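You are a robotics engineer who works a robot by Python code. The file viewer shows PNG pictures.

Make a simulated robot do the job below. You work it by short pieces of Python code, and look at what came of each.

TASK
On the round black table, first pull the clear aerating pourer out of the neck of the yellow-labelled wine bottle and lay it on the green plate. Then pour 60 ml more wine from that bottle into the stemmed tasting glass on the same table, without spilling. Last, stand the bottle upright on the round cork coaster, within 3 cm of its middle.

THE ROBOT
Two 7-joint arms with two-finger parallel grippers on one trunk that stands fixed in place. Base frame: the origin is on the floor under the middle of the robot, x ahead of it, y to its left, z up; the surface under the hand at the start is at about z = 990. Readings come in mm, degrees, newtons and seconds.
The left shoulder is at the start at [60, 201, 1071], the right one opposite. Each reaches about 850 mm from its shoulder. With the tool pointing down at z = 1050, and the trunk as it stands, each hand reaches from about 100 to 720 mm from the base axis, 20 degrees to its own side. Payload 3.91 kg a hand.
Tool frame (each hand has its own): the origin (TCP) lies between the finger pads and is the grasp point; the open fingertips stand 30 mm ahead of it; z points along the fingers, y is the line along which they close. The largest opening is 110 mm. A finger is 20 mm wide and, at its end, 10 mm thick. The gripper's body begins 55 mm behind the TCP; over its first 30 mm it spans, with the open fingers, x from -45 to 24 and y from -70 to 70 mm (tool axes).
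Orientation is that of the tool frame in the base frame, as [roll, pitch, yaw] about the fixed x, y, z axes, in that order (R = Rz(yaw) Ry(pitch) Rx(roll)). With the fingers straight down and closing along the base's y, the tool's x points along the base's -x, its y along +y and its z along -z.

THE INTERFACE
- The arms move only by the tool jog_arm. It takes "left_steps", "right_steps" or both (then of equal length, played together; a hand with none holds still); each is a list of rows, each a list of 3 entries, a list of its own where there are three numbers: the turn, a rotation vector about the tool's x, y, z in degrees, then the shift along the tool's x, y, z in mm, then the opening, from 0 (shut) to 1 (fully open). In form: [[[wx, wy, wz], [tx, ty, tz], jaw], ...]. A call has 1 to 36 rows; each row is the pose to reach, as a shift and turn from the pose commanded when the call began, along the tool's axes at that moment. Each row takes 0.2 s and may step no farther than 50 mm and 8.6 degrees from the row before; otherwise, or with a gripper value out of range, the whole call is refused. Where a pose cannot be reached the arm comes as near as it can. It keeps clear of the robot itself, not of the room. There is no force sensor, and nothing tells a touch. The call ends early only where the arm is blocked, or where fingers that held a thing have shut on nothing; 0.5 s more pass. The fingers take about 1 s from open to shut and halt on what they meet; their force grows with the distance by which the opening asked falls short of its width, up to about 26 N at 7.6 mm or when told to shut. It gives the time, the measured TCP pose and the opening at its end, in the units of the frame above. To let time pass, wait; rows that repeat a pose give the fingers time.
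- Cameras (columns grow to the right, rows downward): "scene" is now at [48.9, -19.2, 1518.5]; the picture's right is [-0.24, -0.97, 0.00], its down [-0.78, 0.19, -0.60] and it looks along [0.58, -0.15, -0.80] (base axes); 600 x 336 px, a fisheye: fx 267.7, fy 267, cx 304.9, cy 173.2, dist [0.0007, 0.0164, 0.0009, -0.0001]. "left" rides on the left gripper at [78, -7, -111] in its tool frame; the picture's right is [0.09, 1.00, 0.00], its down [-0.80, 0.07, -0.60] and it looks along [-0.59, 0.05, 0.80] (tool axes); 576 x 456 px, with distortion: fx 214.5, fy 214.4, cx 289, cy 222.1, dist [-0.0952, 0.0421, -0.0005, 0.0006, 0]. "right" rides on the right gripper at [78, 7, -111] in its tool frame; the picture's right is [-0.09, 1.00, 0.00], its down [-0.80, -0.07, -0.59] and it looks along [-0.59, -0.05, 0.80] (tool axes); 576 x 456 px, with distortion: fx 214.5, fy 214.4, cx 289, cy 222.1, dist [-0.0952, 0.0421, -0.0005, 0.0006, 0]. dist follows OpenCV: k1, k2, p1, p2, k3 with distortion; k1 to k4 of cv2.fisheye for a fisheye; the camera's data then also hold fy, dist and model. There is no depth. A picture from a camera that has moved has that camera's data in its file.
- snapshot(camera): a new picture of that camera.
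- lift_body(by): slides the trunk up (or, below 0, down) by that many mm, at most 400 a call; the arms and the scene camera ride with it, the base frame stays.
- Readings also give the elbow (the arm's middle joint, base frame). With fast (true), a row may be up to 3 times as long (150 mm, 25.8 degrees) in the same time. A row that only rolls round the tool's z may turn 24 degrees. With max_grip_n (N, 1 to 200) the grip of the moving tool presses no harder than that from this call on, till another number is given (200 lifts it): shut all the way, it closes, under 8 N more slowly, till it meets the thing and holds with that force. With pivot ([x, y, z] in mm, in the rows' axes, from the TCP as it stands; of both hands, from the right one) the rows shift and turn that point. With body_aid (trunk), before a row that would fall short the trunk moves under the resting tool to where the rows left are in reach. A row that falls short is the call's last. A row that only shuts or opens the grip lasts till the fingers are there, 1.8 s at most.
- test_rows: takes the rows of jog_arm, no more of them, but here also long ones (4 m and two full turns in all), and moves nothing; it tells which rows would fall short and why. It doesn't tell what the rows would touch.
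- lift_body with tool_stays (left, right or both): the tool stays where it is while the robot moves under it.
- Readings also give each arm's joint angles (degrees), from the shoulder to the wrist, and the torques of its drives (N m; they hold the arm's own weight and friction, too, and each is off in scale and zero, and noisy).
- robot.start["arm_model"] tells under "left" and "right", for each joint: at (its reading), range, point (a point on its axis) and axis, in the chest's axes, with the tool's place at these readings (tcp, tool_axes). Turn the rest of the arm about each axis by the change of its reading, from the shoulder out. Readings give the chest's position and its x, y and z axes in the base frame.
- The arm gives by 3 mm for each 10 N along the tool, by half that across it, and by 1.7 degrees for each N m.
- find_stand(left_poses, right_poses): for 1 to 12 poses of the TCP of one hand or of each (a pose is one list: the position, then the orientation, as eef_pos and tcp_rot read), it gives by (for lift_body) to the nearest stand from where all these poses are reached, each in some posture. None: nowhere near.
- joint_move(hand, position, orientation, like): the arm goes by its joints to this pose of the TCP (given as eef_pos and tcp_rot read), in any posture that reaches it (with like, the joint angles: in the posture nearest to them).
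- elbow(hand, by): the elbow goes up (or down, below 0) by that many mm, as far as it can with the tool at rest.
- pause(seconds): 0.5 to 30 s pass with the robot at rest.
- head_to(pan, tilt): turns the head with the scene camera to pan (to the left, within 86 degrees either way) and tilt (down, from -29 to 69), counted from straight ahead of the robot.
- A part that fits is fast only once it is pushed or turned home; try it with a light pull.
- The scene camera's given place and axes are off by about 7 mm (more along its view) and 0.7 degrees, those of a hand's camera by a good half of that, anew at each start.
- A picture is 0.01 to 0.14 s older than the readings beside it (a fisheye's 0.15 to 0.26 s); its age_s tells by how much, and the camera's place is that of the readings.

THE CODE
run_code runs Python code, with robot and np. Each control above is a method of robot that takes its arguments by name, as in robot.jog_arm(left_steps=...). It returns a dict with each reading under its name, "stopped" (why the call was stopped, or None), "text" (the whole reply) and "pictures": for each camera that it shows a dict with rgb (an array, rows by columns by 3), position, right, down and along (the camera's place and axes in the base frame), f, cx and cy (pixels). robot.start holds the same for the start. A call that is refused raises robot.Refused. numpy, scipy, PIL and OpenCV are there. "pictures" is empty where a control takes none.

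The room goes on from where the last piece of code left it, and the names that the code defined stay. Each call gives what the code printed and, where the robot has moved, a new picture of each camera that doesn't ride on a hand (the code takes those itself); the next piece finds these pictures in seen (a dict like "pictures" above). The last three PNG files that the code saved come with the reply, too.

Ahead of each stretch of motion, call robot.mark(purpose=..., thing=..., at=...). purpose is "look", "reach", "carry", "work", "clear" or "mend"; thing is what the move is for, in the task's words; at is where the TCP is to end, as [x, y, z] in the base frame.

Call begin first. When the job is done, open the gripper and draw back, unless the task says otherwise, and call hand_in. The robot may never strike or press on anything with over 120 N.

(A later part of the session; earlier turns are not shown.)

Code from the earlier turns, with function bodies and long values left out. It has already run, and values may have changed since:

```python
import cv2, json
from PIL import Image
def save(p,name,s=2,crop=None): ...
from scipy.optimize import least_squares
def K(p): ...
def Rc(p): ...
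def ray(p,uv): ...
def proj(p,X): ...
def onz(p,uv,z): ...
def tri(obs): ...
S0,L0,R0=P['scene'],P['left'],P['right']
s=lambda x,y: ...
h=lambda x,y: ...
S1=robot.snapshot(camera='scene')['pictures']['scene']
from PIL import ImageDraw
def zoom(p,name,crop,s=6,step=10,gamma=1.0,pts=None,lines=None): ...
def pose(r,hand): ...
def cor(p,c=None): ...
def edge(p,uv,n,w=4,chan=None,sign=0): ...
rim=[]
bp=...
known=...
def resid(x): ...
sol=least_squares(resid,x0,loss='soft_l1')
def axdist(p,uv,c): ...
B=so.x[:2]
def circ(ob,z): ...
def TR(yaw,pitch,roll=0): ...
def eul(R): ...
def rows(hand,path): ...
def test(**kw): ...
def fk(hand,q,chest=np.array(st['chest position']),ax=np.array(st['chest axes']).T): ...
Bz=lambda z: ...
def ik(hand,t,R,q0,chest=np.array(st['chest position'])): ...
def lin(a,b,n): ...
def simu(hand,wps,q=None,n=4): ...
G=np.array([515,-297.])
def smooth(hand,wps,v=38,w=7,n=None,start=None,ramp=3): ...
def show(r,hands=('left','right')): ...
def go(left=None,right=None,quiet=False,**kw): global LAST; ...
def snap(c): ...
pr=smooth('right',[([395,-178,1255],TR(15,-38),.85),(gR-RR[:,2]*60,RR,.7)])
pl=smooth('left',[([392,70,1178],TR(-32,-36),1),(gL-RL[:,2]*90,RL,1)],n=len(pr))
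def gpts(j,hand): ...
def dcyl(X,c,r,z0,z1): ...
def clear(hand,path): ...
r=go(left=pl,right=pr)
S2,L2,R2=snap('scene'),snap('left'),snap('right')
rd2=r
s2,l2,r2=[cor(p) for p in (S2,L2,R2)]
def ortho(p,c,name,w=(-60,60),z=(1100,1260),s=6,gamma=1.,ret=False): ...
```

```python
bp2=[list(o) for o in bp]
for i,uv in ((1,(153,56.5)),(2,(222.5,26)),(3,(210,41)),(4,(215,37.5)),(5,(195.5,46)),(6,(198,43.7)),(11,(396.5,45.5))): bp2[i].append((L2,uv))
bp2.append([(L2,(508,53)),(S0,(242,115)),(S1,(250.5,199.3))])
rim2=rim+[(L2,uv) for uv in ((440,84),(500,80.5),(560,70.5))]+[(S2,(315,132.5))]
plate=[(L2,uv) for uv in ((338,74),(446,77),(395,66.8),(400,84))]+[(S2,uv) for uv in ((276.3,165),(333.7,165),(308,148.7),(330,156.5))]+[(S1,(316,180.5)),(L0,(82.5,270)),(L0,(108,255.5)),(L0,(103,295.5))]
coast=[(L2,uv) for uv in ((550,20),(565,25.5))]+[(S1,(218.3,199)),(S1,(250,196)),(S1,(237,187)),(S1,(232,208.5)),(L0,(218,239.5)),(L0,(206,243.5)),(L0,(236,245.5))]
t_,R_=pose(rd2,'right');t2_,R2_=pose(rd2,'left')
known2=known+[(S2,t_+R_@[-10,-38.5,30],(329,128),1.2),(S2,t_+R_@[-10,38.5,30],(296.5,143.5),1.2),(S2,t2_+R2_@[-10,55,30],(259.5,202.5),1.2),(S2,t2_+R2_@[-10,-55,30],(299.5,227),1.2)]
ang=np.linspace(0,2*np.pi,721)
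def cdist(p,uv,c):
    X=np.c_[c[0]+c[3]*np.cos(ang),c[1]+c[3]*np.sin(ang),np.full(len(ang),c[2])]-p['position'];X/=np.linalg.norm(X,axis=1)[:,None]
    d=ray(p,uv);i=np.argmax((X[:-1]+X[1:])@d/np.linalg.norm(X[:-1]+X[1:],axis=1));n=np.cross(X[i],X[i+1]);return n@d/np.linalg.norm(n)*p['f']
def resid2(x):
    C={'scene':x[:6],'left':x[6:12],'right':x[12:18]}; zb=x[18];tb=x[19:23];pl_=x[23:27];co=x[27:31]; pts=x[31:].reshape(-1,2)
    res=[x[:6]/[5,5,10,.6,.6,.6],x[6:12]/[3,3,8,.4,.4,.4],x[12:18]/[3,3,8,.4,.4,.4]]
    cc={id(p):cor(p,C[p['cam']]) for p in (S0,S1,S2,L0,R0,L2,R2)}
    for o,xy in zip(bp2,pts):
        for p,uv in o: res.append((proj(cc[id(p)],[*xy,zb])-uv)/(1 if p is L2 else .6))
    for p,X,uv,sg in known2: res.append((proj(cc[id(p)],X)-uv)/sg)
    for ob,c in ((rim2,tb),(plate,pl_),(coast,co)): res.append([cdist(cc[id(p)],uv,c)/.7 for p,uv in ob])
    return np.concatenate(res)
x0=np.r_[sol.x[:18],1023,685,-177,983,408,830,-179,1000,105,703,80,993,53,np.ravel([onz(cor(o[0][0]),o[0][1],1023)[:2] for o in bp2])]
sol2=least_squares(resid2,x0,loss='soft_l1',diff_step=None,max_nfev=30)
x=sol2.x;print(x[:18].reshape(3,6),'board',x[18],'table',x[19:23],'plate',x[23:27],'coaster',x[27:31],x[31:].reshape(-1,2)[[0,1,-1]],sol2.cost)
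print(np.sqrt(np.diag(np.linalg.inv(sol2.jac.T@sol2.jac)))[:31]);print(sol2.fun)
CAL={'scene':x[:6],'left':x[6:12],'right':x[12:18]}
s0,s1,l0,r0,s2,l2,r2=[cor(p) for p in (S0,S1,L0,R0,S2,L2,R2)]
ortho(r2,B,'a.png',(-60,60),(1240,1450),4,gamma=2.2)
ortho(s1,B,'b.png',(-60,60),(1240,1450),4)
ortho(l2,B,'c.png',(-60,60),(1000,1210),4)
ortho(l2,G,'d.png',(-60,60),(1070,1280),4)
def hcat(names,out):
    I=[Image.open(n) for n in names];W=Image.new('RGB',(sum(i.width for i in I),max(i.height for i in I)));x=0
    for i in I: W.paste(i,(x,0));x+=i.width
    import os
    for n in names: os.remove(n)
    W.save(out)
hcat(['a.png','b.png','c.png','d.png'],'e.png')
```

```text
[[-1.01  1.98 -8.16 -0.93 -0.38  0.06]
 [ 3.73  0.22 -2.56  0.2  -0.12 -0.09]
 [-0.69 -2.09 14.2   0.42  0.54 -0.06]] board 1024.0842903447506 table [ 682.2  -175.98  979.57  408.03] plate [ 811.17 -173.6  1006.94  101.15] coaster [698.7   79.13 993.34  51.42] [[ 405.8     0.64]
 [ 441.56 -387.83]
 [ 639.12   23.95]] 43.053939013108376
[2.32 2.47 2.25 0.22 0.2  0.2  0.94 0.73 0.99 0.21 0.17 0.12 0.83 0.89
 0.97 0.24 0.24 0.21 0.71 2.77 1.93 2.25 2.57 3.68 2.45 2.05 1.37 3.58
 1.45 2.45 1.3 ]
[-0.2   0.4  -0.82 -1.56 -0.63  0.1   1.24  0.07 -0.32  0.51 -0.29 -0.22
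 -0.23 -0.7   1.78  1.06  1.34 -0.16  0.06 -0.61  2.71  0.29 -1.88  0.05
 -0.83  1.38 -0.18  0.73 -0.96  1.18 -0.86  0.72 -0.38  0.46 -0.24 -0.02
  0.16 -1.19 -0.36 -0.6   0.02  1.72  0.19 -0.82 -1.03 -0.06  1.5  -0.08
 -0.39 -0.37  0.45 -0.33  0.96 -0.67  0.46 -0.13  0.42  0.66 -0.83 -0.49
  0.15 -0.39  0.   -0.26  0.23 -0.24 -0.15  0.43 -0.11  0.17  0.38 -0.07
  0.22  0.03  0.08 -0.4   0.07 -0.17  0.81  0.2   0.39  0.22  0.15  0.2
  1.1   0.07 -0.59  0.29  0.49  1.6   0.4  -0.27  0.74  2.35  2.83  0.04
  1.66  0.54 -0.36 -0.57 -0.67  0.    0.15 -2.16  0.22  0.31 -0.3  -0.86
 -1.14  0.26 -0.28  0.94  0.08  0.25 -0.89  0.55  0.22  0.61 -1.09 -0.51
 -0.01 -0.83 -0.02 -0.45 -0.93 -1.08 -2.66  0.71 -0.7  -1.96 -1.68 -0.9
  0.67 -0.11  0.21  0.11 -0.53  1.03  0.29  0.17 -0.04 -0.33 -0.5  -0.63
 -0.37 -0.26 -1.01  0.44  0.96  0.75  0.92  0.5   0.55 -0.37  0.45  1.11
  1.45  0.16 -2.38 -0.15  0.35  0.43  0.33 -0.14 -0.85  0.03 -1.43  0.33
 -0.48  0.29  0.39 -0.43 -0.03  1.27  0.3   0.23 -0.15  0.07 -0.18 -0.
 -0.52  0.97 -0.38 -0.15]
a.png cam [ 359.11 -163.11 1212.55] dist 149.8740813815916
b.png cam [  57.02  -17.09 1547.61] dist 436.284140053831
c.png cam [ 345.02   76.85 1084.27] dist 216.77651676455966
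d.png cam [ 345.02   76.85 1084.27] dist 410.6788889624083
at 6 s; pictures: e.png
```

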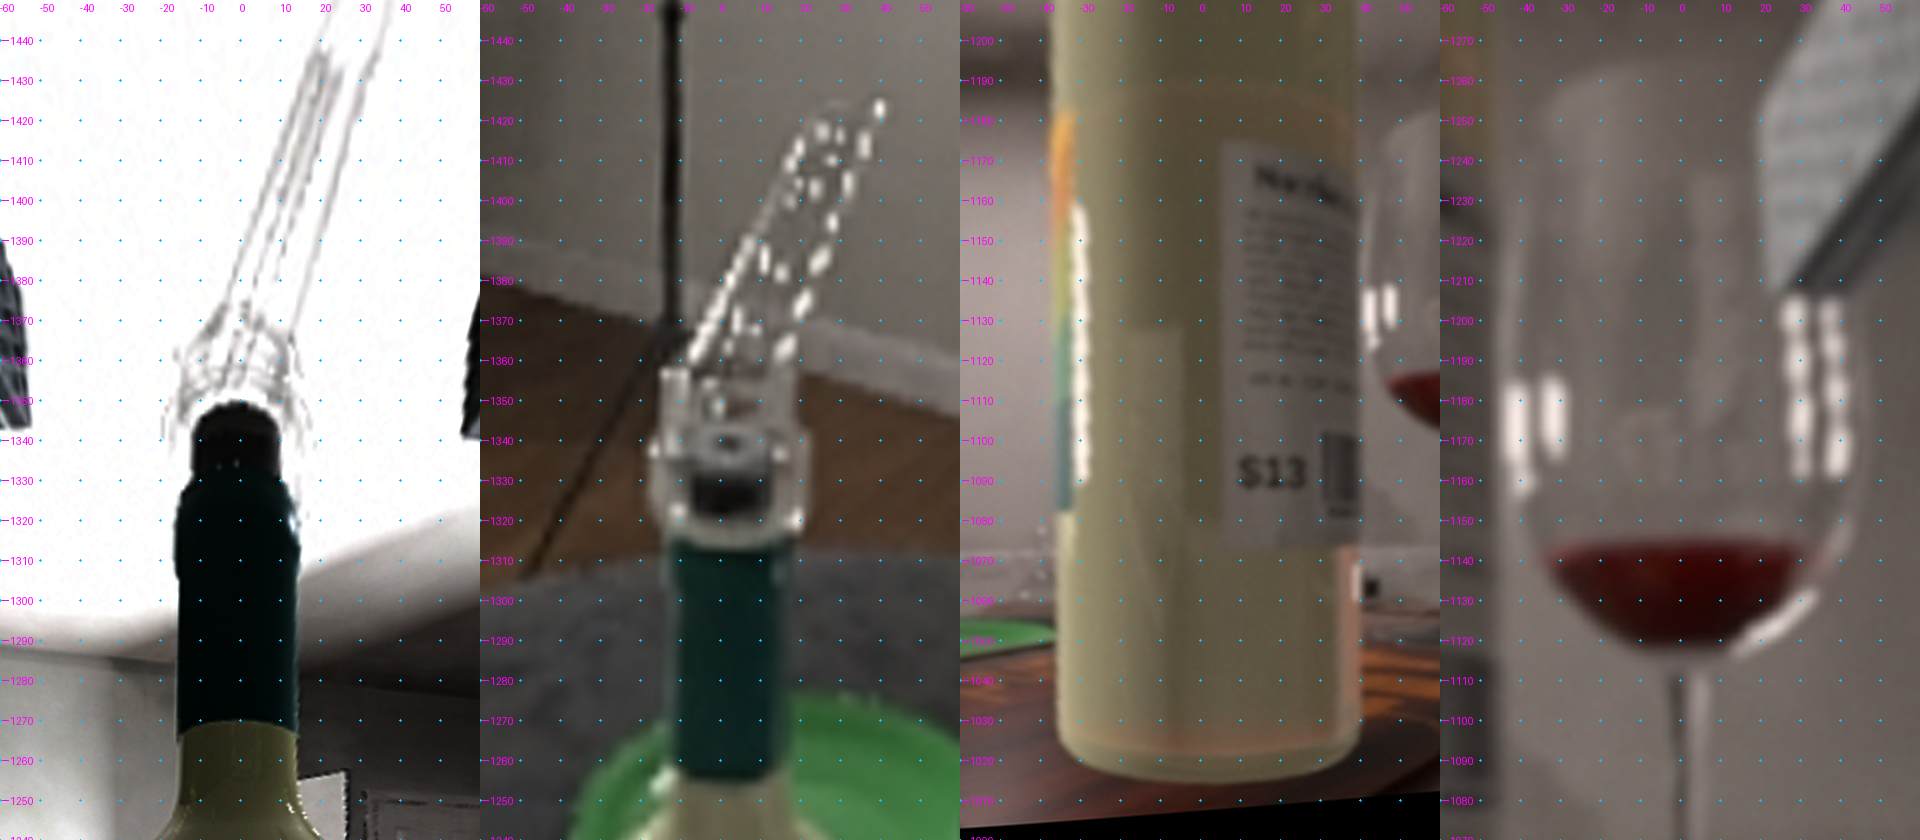

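```python
B=np.array([486.3,-86.5]); PL=np.array([811,-174.]); CO=np.array([699,79.])
RL=TR(-50,-8); gL=Bz(1130)-RL[:,2]*5+[.8,.4,0]
RR=TR(20,15); gR=Bz(1330.5)-RR[:,2]*14+[.7,.5,0]
pl=smooth('left',[(gL,RL,1)],v=22,ramp=2)
pr=smooth('right',[(Bz(1330.5)-TR(26.5,15)[:,2]*44,TR(26.5,15),.68),(gR,RR,.62)],n=len(pl),ramp=2)
print(len(pl)); r=test(left=pl,right=pr)
if 'every row' in r['text']:
    robot.mark(purpose='reach',thing='wine bottle (left hand) and clear aerating pourer (right hand)',at=gR.tolist())
    r=go(left=pl,right=pr)
    S3,L3,R3=snap('scene'),snap('left'),snap('right'); rd3=r
    save(L3,'l.png');save(R3,'r.png');zoom(S3,'s.png',(210,60,430,270),5,20,gamma=.8)
```

```text
6
every row is in reach
t 7.6 stopped None
left [ 482.7  -83.6 1131.9] [179.5  81.8 129.4] w 109.8 dcmd [-1.22 -1.29  1.2 ] [ 0.2   0.07 -0.1 ] 
  q [-31.4  27.4  -4.6 118.9 -31.6 -36.9   6.6] tq [ -3.36 -10.94   1.74  -3.69   0.16  -1.05  -0.05] elb [ 191.5  226.9 1381.7]
right [ 471.6  -91.9 1328.3] [ 0.  75.  20.1] w 68.6 dcmd [-2.69 -1.27  1.42] [-0.   0.   0.1] 
  q [-48.4  -3.2 -21.5 123.7   4.9 -38.5 -24.4] tq [-2.37 -2.39  2.41 -6.63 -0.25 -1.15  0.02] elb [  44.9 -332.5 1384.3]
at 8 s; pictures: scene, l.png, r.png, s.png
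```

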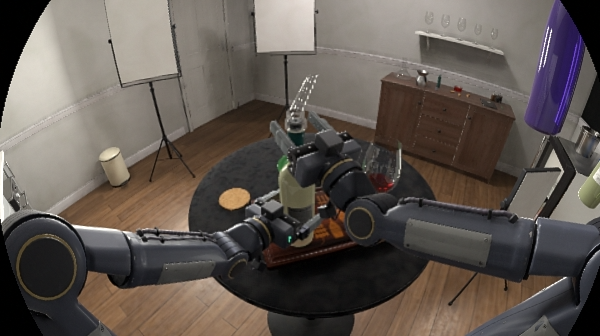

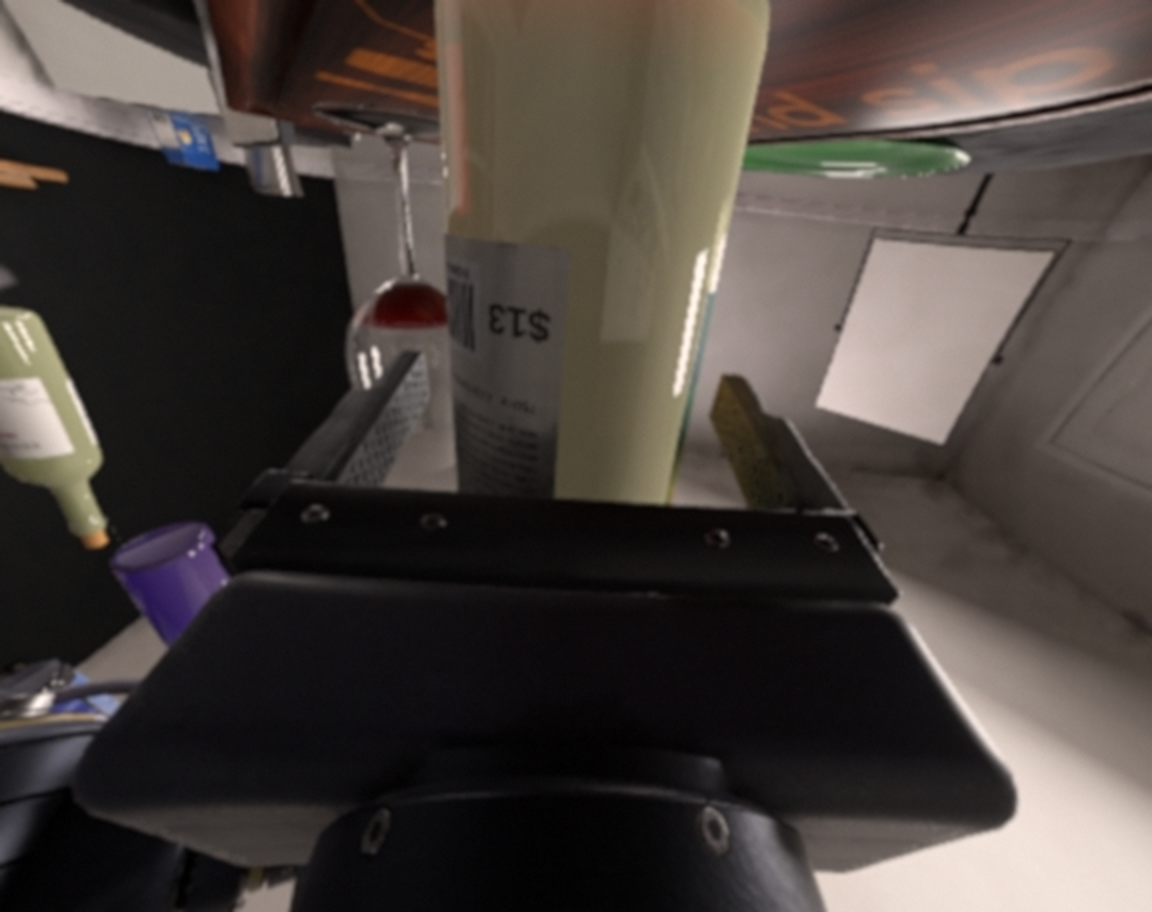

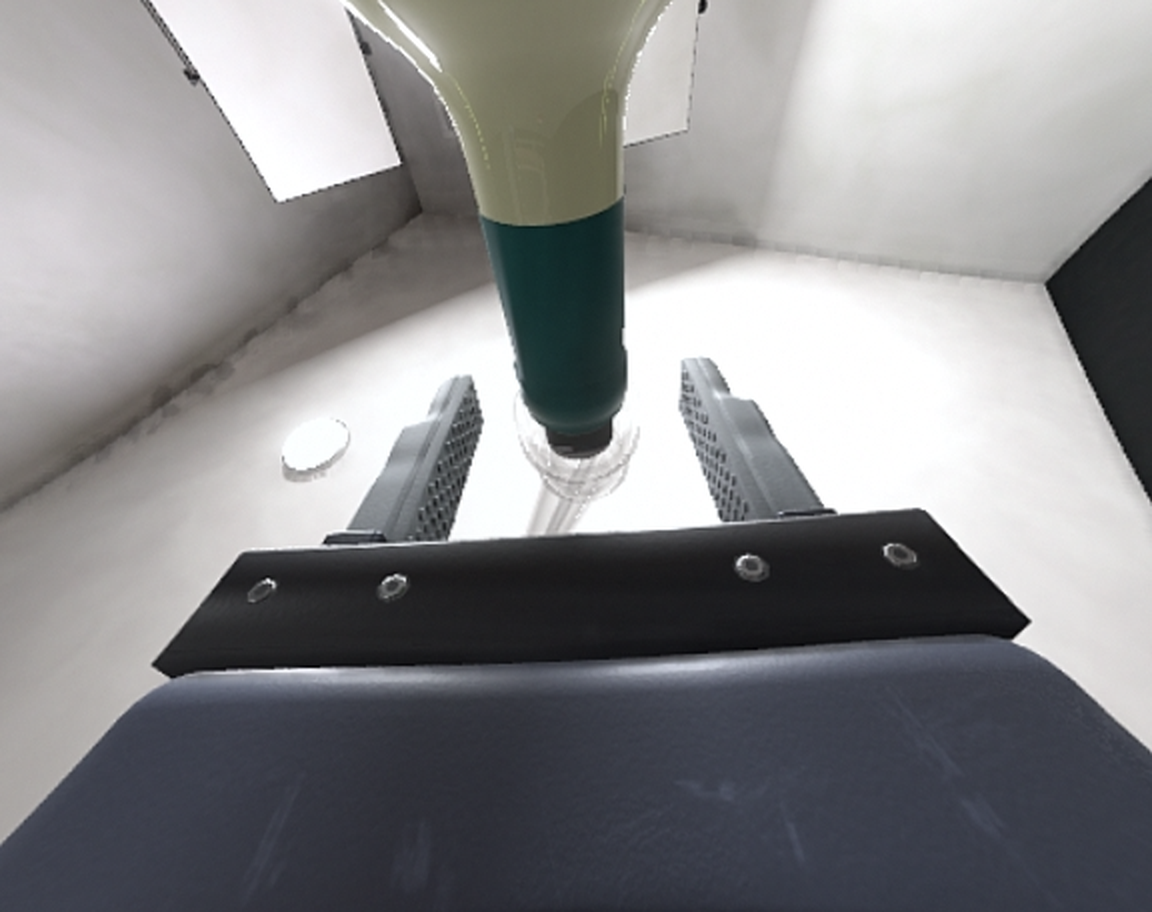

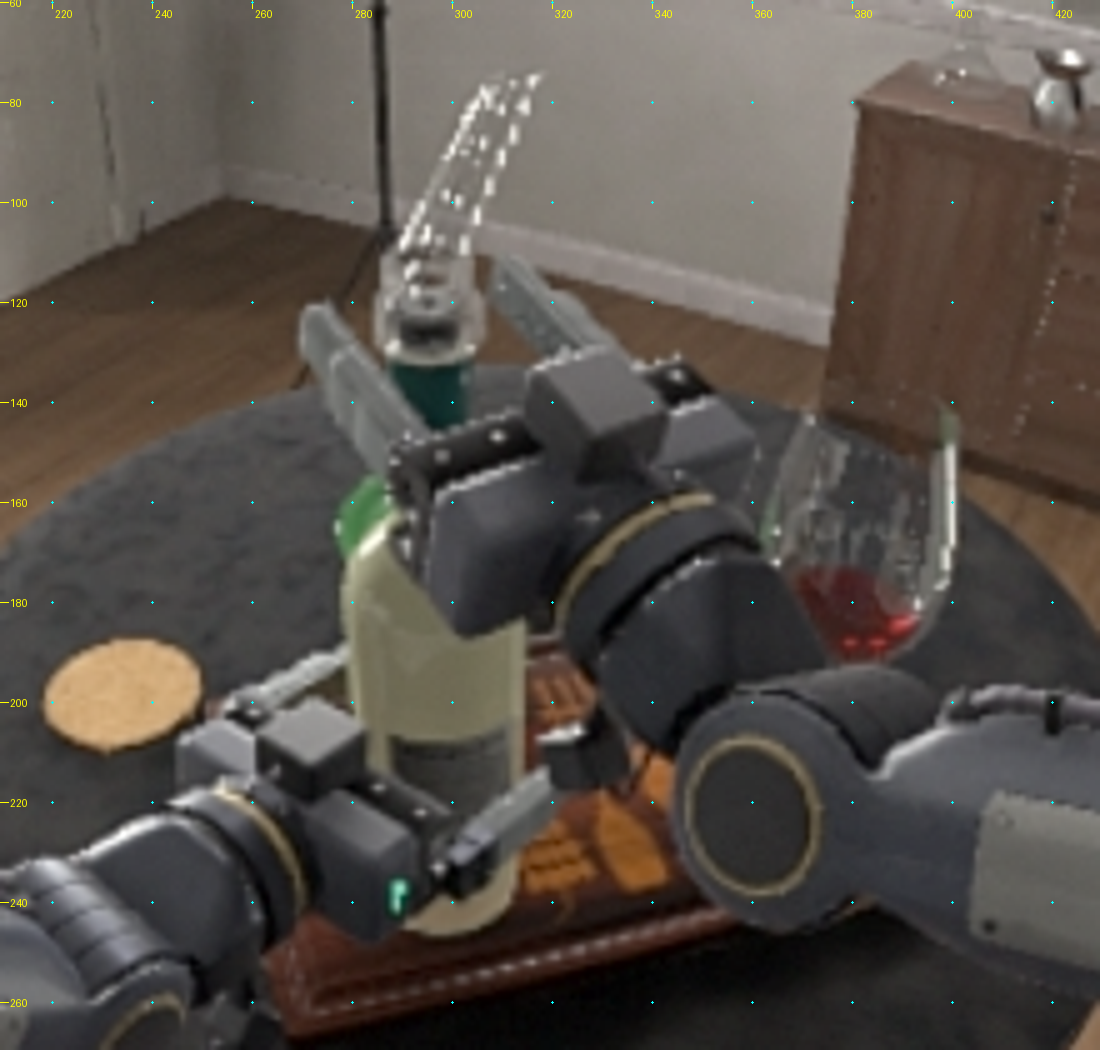

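```python
s3,l3,r3=[cor(p) for p in (S3,L3,R3)]
ortho(r3,B,'a.png',(-50,50),(1240,1400),5,gamma=2.2)
ortho(r2,B,'b.png',(-50,50),(1240,1400),5,gamma=2.2)
ortho(l3,B,'c.png',(-70,70),(1030,1190),5)
hcat(['a.png','b.png','c.png'],'e.png')
for h_,z in(('left',1131),('right',1331)):
    t_,R_=pose(rd3,h_);print(R_.T@(Bz(z)-t_))
```

```text
a.png cam [ 398.8  -111.44 1232.64] dist 90.98626163646522
b.png cam [ 359.11 -163.11 1212.55] dist 148.4843616882691
c.png cam [ 402.22    8.05 1069.16] dist 126.5294064631285
[0.25 0.9  4.62]
[ 1.45  0.02 15.83]
at 8 s; pictures: e.png
```

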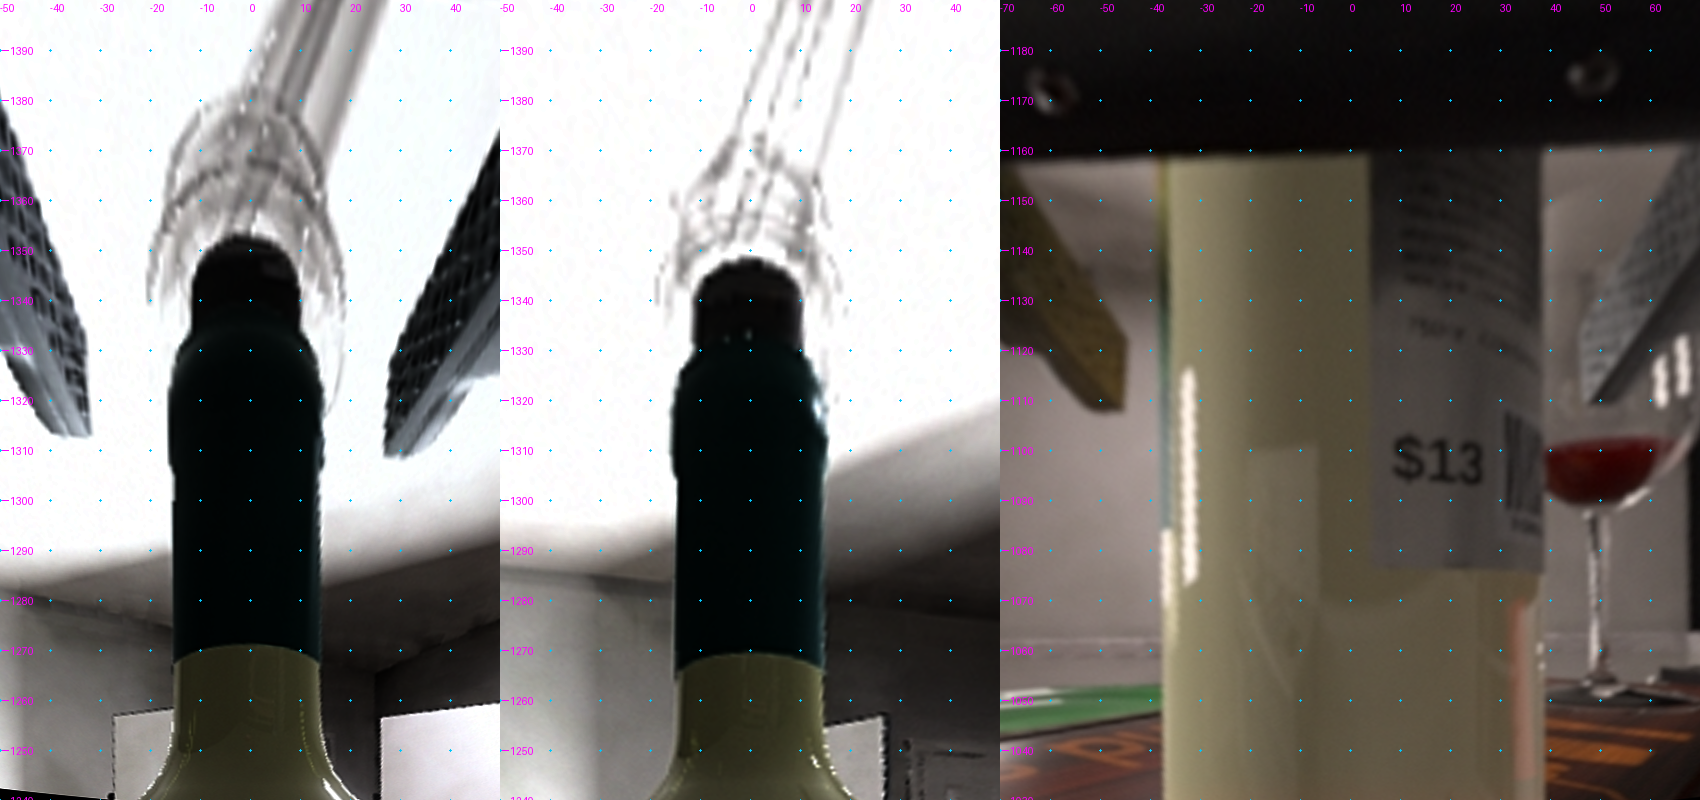

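```python
robot.mark(purpose='reach',thing='wine bottle (left hand) and clear aerating pourer (right hand)',at=gR.tolist())
r=go(left=[(gL,RL,0)],right=[(gR,RR,0)]); rd4=r
R4=snap('right');L4=snap('left')
def rp(dz,yaw): 
    R=TR(yaw,15); return (Bz(1330.5+dz)-R[:,2]*14+[.7,.5,0],R,0)
if 68<r['left_width']<80 and 32<r['right_width']<42:
    path=[rp(2,18.5),rp(5,16),rp(9,13.5),rp(14,11.5),rp(18,10.5)]
    robot.mark(purpose='work',thing='clear aerating pourer',at=path[-1][0].tolist())
    r=go(right=path); show(r,['left'])
S5,L5,R5=snap('scene'),snap('left'),snap('right'); rd5=r
save(R4,'l.png');save(R5,'r.png');zoom(S5,'s.png',(210,50,430,270),5,20,gamma=.8)
```

```text
t 9.3 stopped None
left [ 482.3  -83.6 1132. ] [179.2  82.  129.1] w 73.8 dcmd [-1.62 -1.29  1.3 ] [ 0.07 -0.09 -0.11] 
  q [-31.1  27.4  -4.5 118.9 -32.  -37.    6.7] tq [ -1.82 -11.46   1.04  -4.69   0.49  -1.2   -0.01] elb [ 191.9  228.5 1376.9]
right [ 471.8  -92.2 1328.7] [ 0. 75. 20.] w 38.1 dcmd [-2.49 -1.57  1.82] [ 0. -0. -0.] 
  q [-48.5  -3.3 -21.3 123.7   5.4 -38.4 -24.9] tq [-2.3  -2.13  2.82 -6.85 -0.27 -1.21  0.02] elb [  45.6 -330.9 1383.9]
t 10.5 stopped None
right [ 471.8  -89.3 1340.6] [ 0.2 76.1 11. ] w 38.0 dcmd [-1.9  -0.84 -4.28] [-0.16  1.09  0.31] 
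  q [-50.8  -1.9 -15.9 121.9  28.9 -44.  -45.6] tq [ -5.99 -12.98   6.6  -19.85  -3.58  -5.     0.  ] elb [  55.4 -325.7 1386. ]
t 10.5 stopped None
left [ 484.3  -83.2 1140. ] [178.2  82.9 127.7] w 73.7 dcmd [ 0.38 -0.89  9.3 ] [-0.55 -0.75 -0.52] 
  q [-31.   26.7  -4.1 118.5 -32.4 -37.1   7.2] tq [-0.72 -1.65 -0.88  1.74 -0.02  2.07  0.01] elb [ 188.7  228.9 1379.2]
at 11 s; pictures: scene, l.png, r.png, s.png
```

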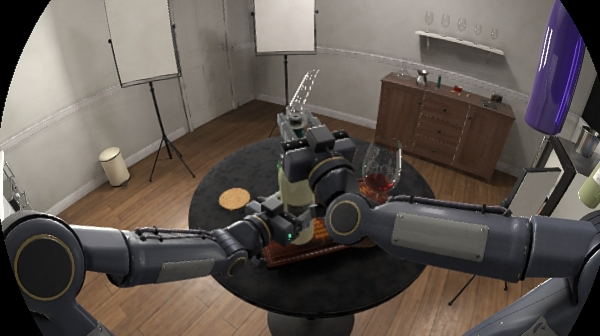

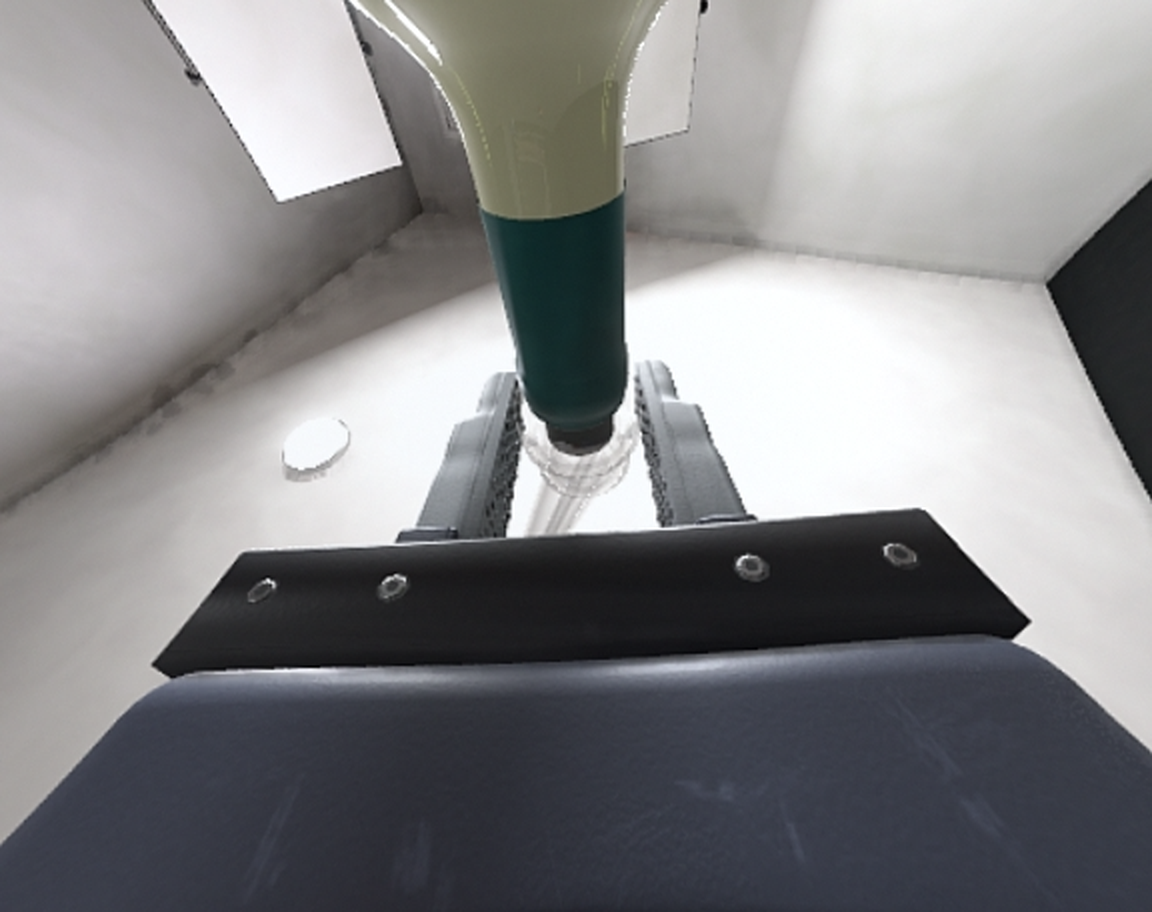

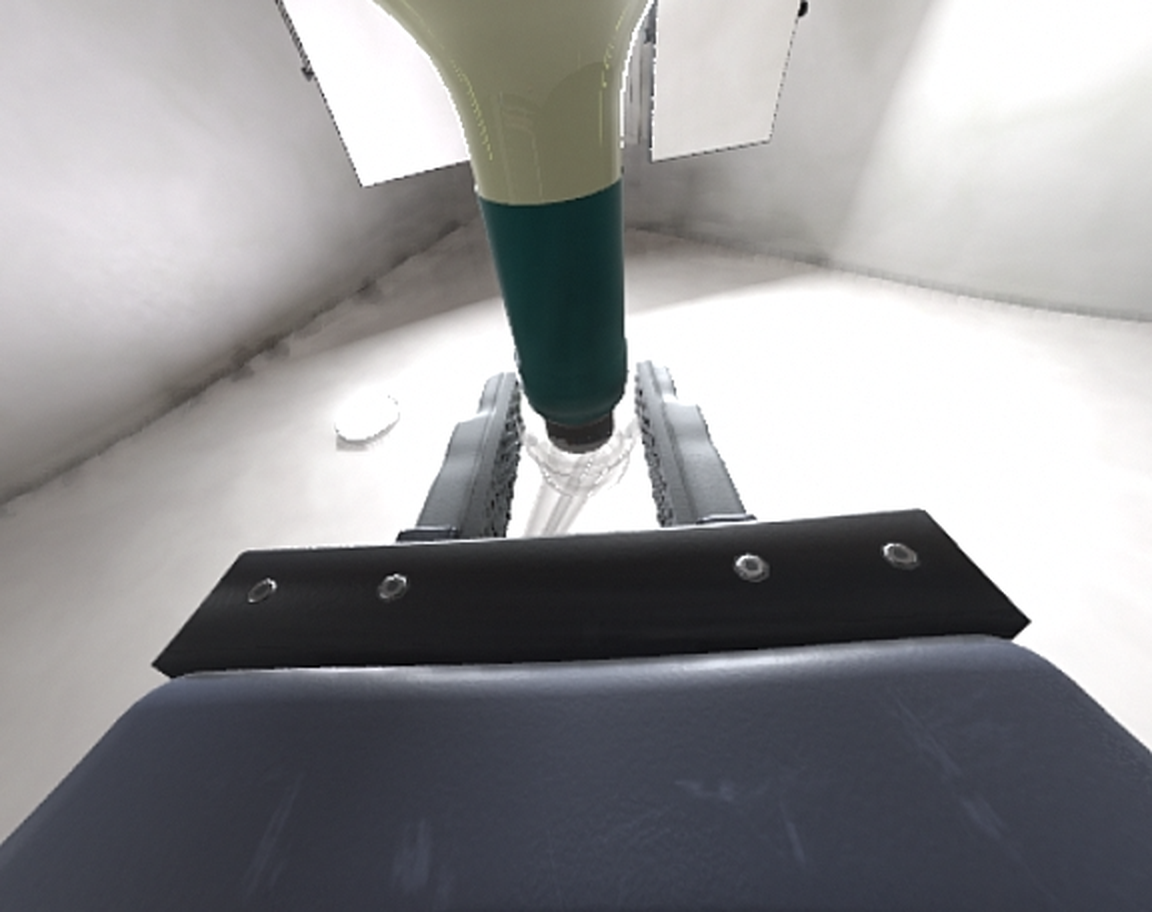

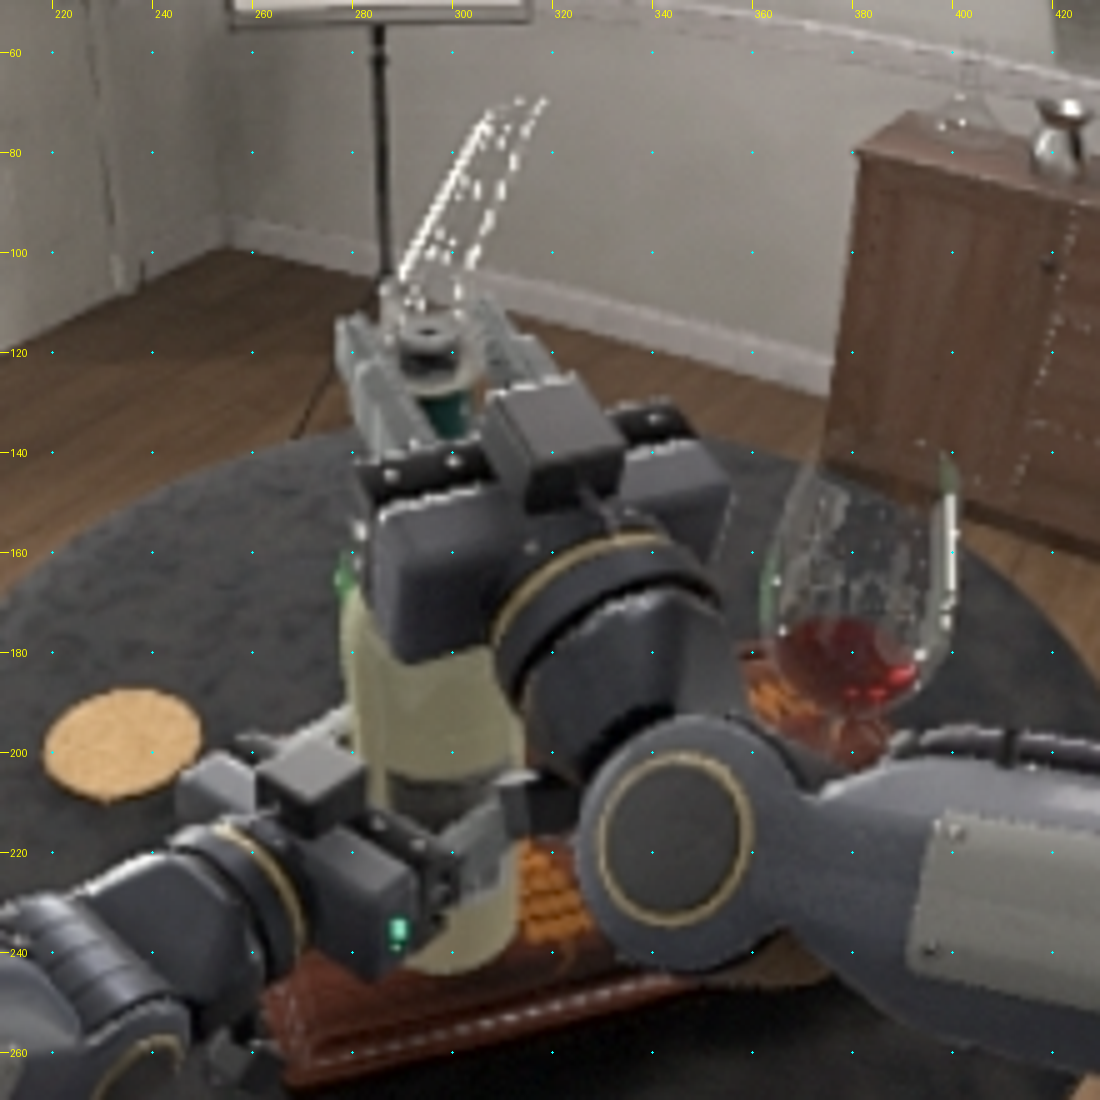

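```python
path=[rp(18+2.5*i,10.5-1.6*i) for i in range(1,8)]
t=test(right=path)
robot.mark(purpose='work',thing='clear aerating pourer',at=path[-1][0].tolist())
r=go(right=path); show(r,['left'])
S6,L6,R6=snap('scene'),snap('left'),snap('right'); rd6=r
save(L4,'a.png',1.5);save(L6,'b.png',1.5);hcat(['a.png','b.png'],'l.png');save(R6,'r.png');zoom(S6,'s.png',(210,50,430,270),5,20,gamma=.8)
```

```text
every row is in reach
t 13.1 stopped None
right [ 472.2  -86.  1365. ] [ 0.  75.4 -0.6] w 38.1 dcmd [-1.28 -0.17  2.62] [0.  0.4 0.1] 
  q [-54.1   2.3 -11.9 116.7  45.6 -56.2 -60.4] tq [ -6.31 -13.69   6.25 -20.83  -5.95  -4.     0.01] elb [  68.2 -305.6 1392.2]
t 13.1 stopped None
left [ 484.1  -84.4 1142.3] [178.1  83.2 127.7] w 73.4 dcmd [ 0.18 -2.09 11.6 ] [-0.78 -0.94 -0.42] 
  q [-31.2  26.5  -4.2 118.4 -32.2 -37.    7.1] tq [-0.05  1.41 -1.29  3.04 -0.22  2.74 -0.1 ] elb [ 187.9  233.2 1380.8]
at 13 s; pictures: scene, l.png, r.png, s.png
```

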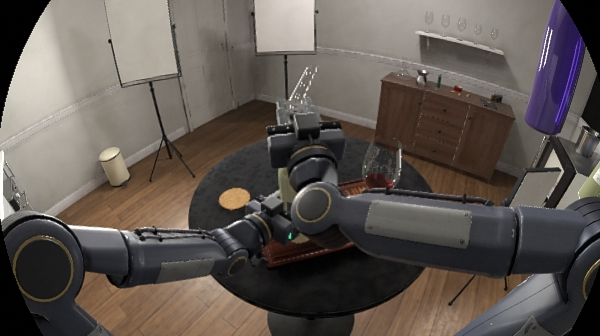

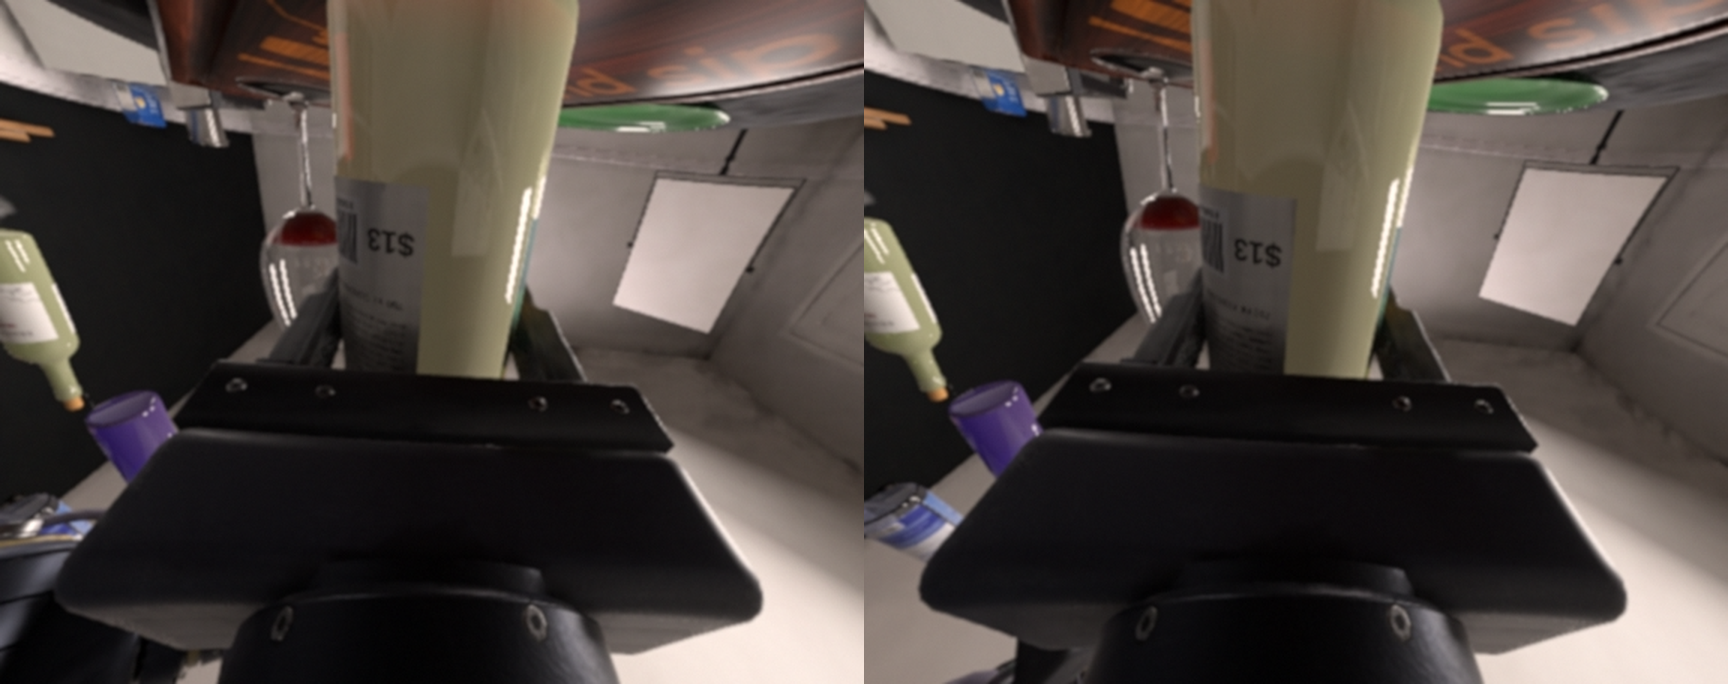

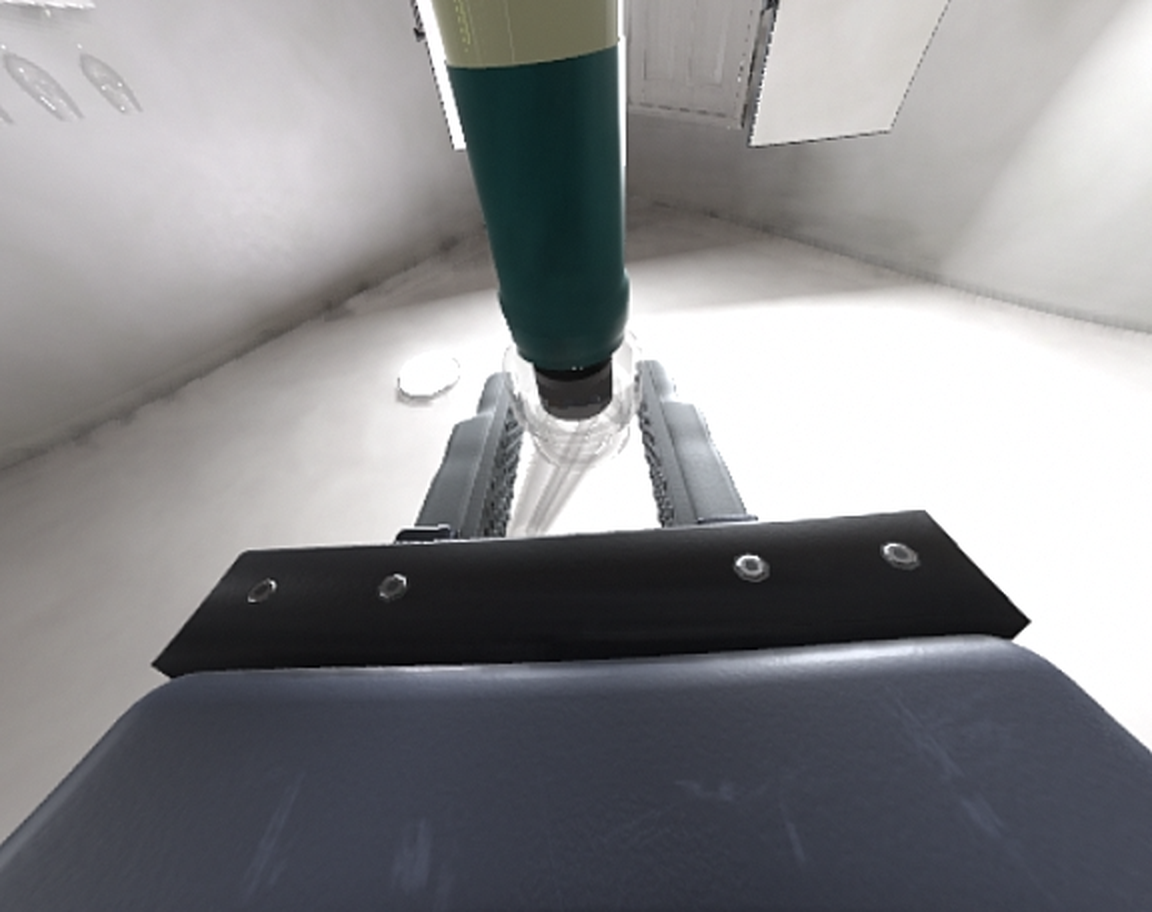

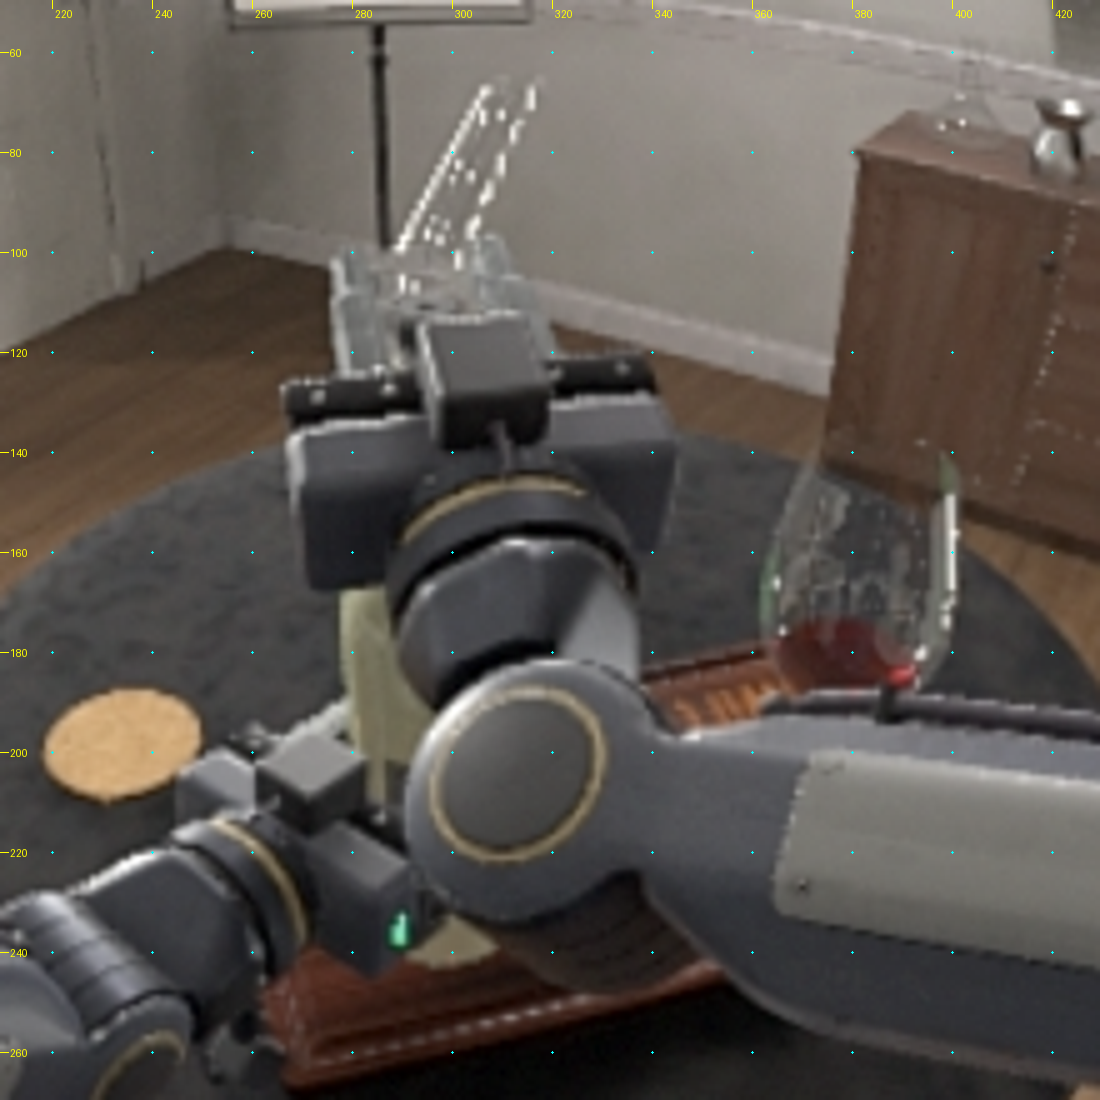

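```python
for p,n in ((R4,'a'),(R5,'b'),(R6,'c')): ortho(cor(p),B,n+'.png',(-50,50),(1250,1410),6,gamma=1.5)
hcat(['a.png','b.png','c.png'],'e.png')
zoom(R6,'f.png',(230,120,350,260),8,10,gamma=.6)
print(rd6['text'])
```

```text
a.png cam [ 398.2  -112.33 1232.94] dist 91.80790361837849
b.png cam [ 392.76  -97.39 1244.7 ] dist 94.16941240702546
c.png cam [ 395.24  -79.5  1268.77] dist 91.32853125555916
time_s: 13.1
left_eef_pos: [484.1, -84.4, 1142.3]
left_tcp_rot: [178.1, 83.2, 127.7]
left_width: 73.4
left_joint angles: [-31.2, 26.5, -4.2, 118.4, -32.2, -37.0, 7.1]
left_joint torques: [-0.05, 1.41, -1.29, 3.04, -0.22, 2.74, -0.1]
left_elbow: [187.9, 233.2, 1380.8]
right_eef_pos: [472.2, -86.0, 1365.0]
right_tcp_rot: [0.0, 75.4, -0.6]
right_width: 38.1
right_joint angles: [-54.1, 2.3, -11.9, 116.7, 45.6, -56.2, -60.4]
right_joint torques: [-6.31, -13.69, 6.25, -20.83, -5.95, -4.0, 0.01]
right_elbow: [68.2, -305.6, 1392.2]
right joints allow a turn about the tool's z of: [230.0, -110.0]
trunk travel left (down, up): [-515.0, 75.0]
chest position: [1.4, -1.5, 1070.0]
chest axes: [[1.0, 0.0, -0.0018], [0.0, 1.0, 0.0003], [0.0018, -0.0003, 1.0]]
head pan, tilt: [-12.0, 36.0]
at 13 s; pictures: e.png, f.png
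```

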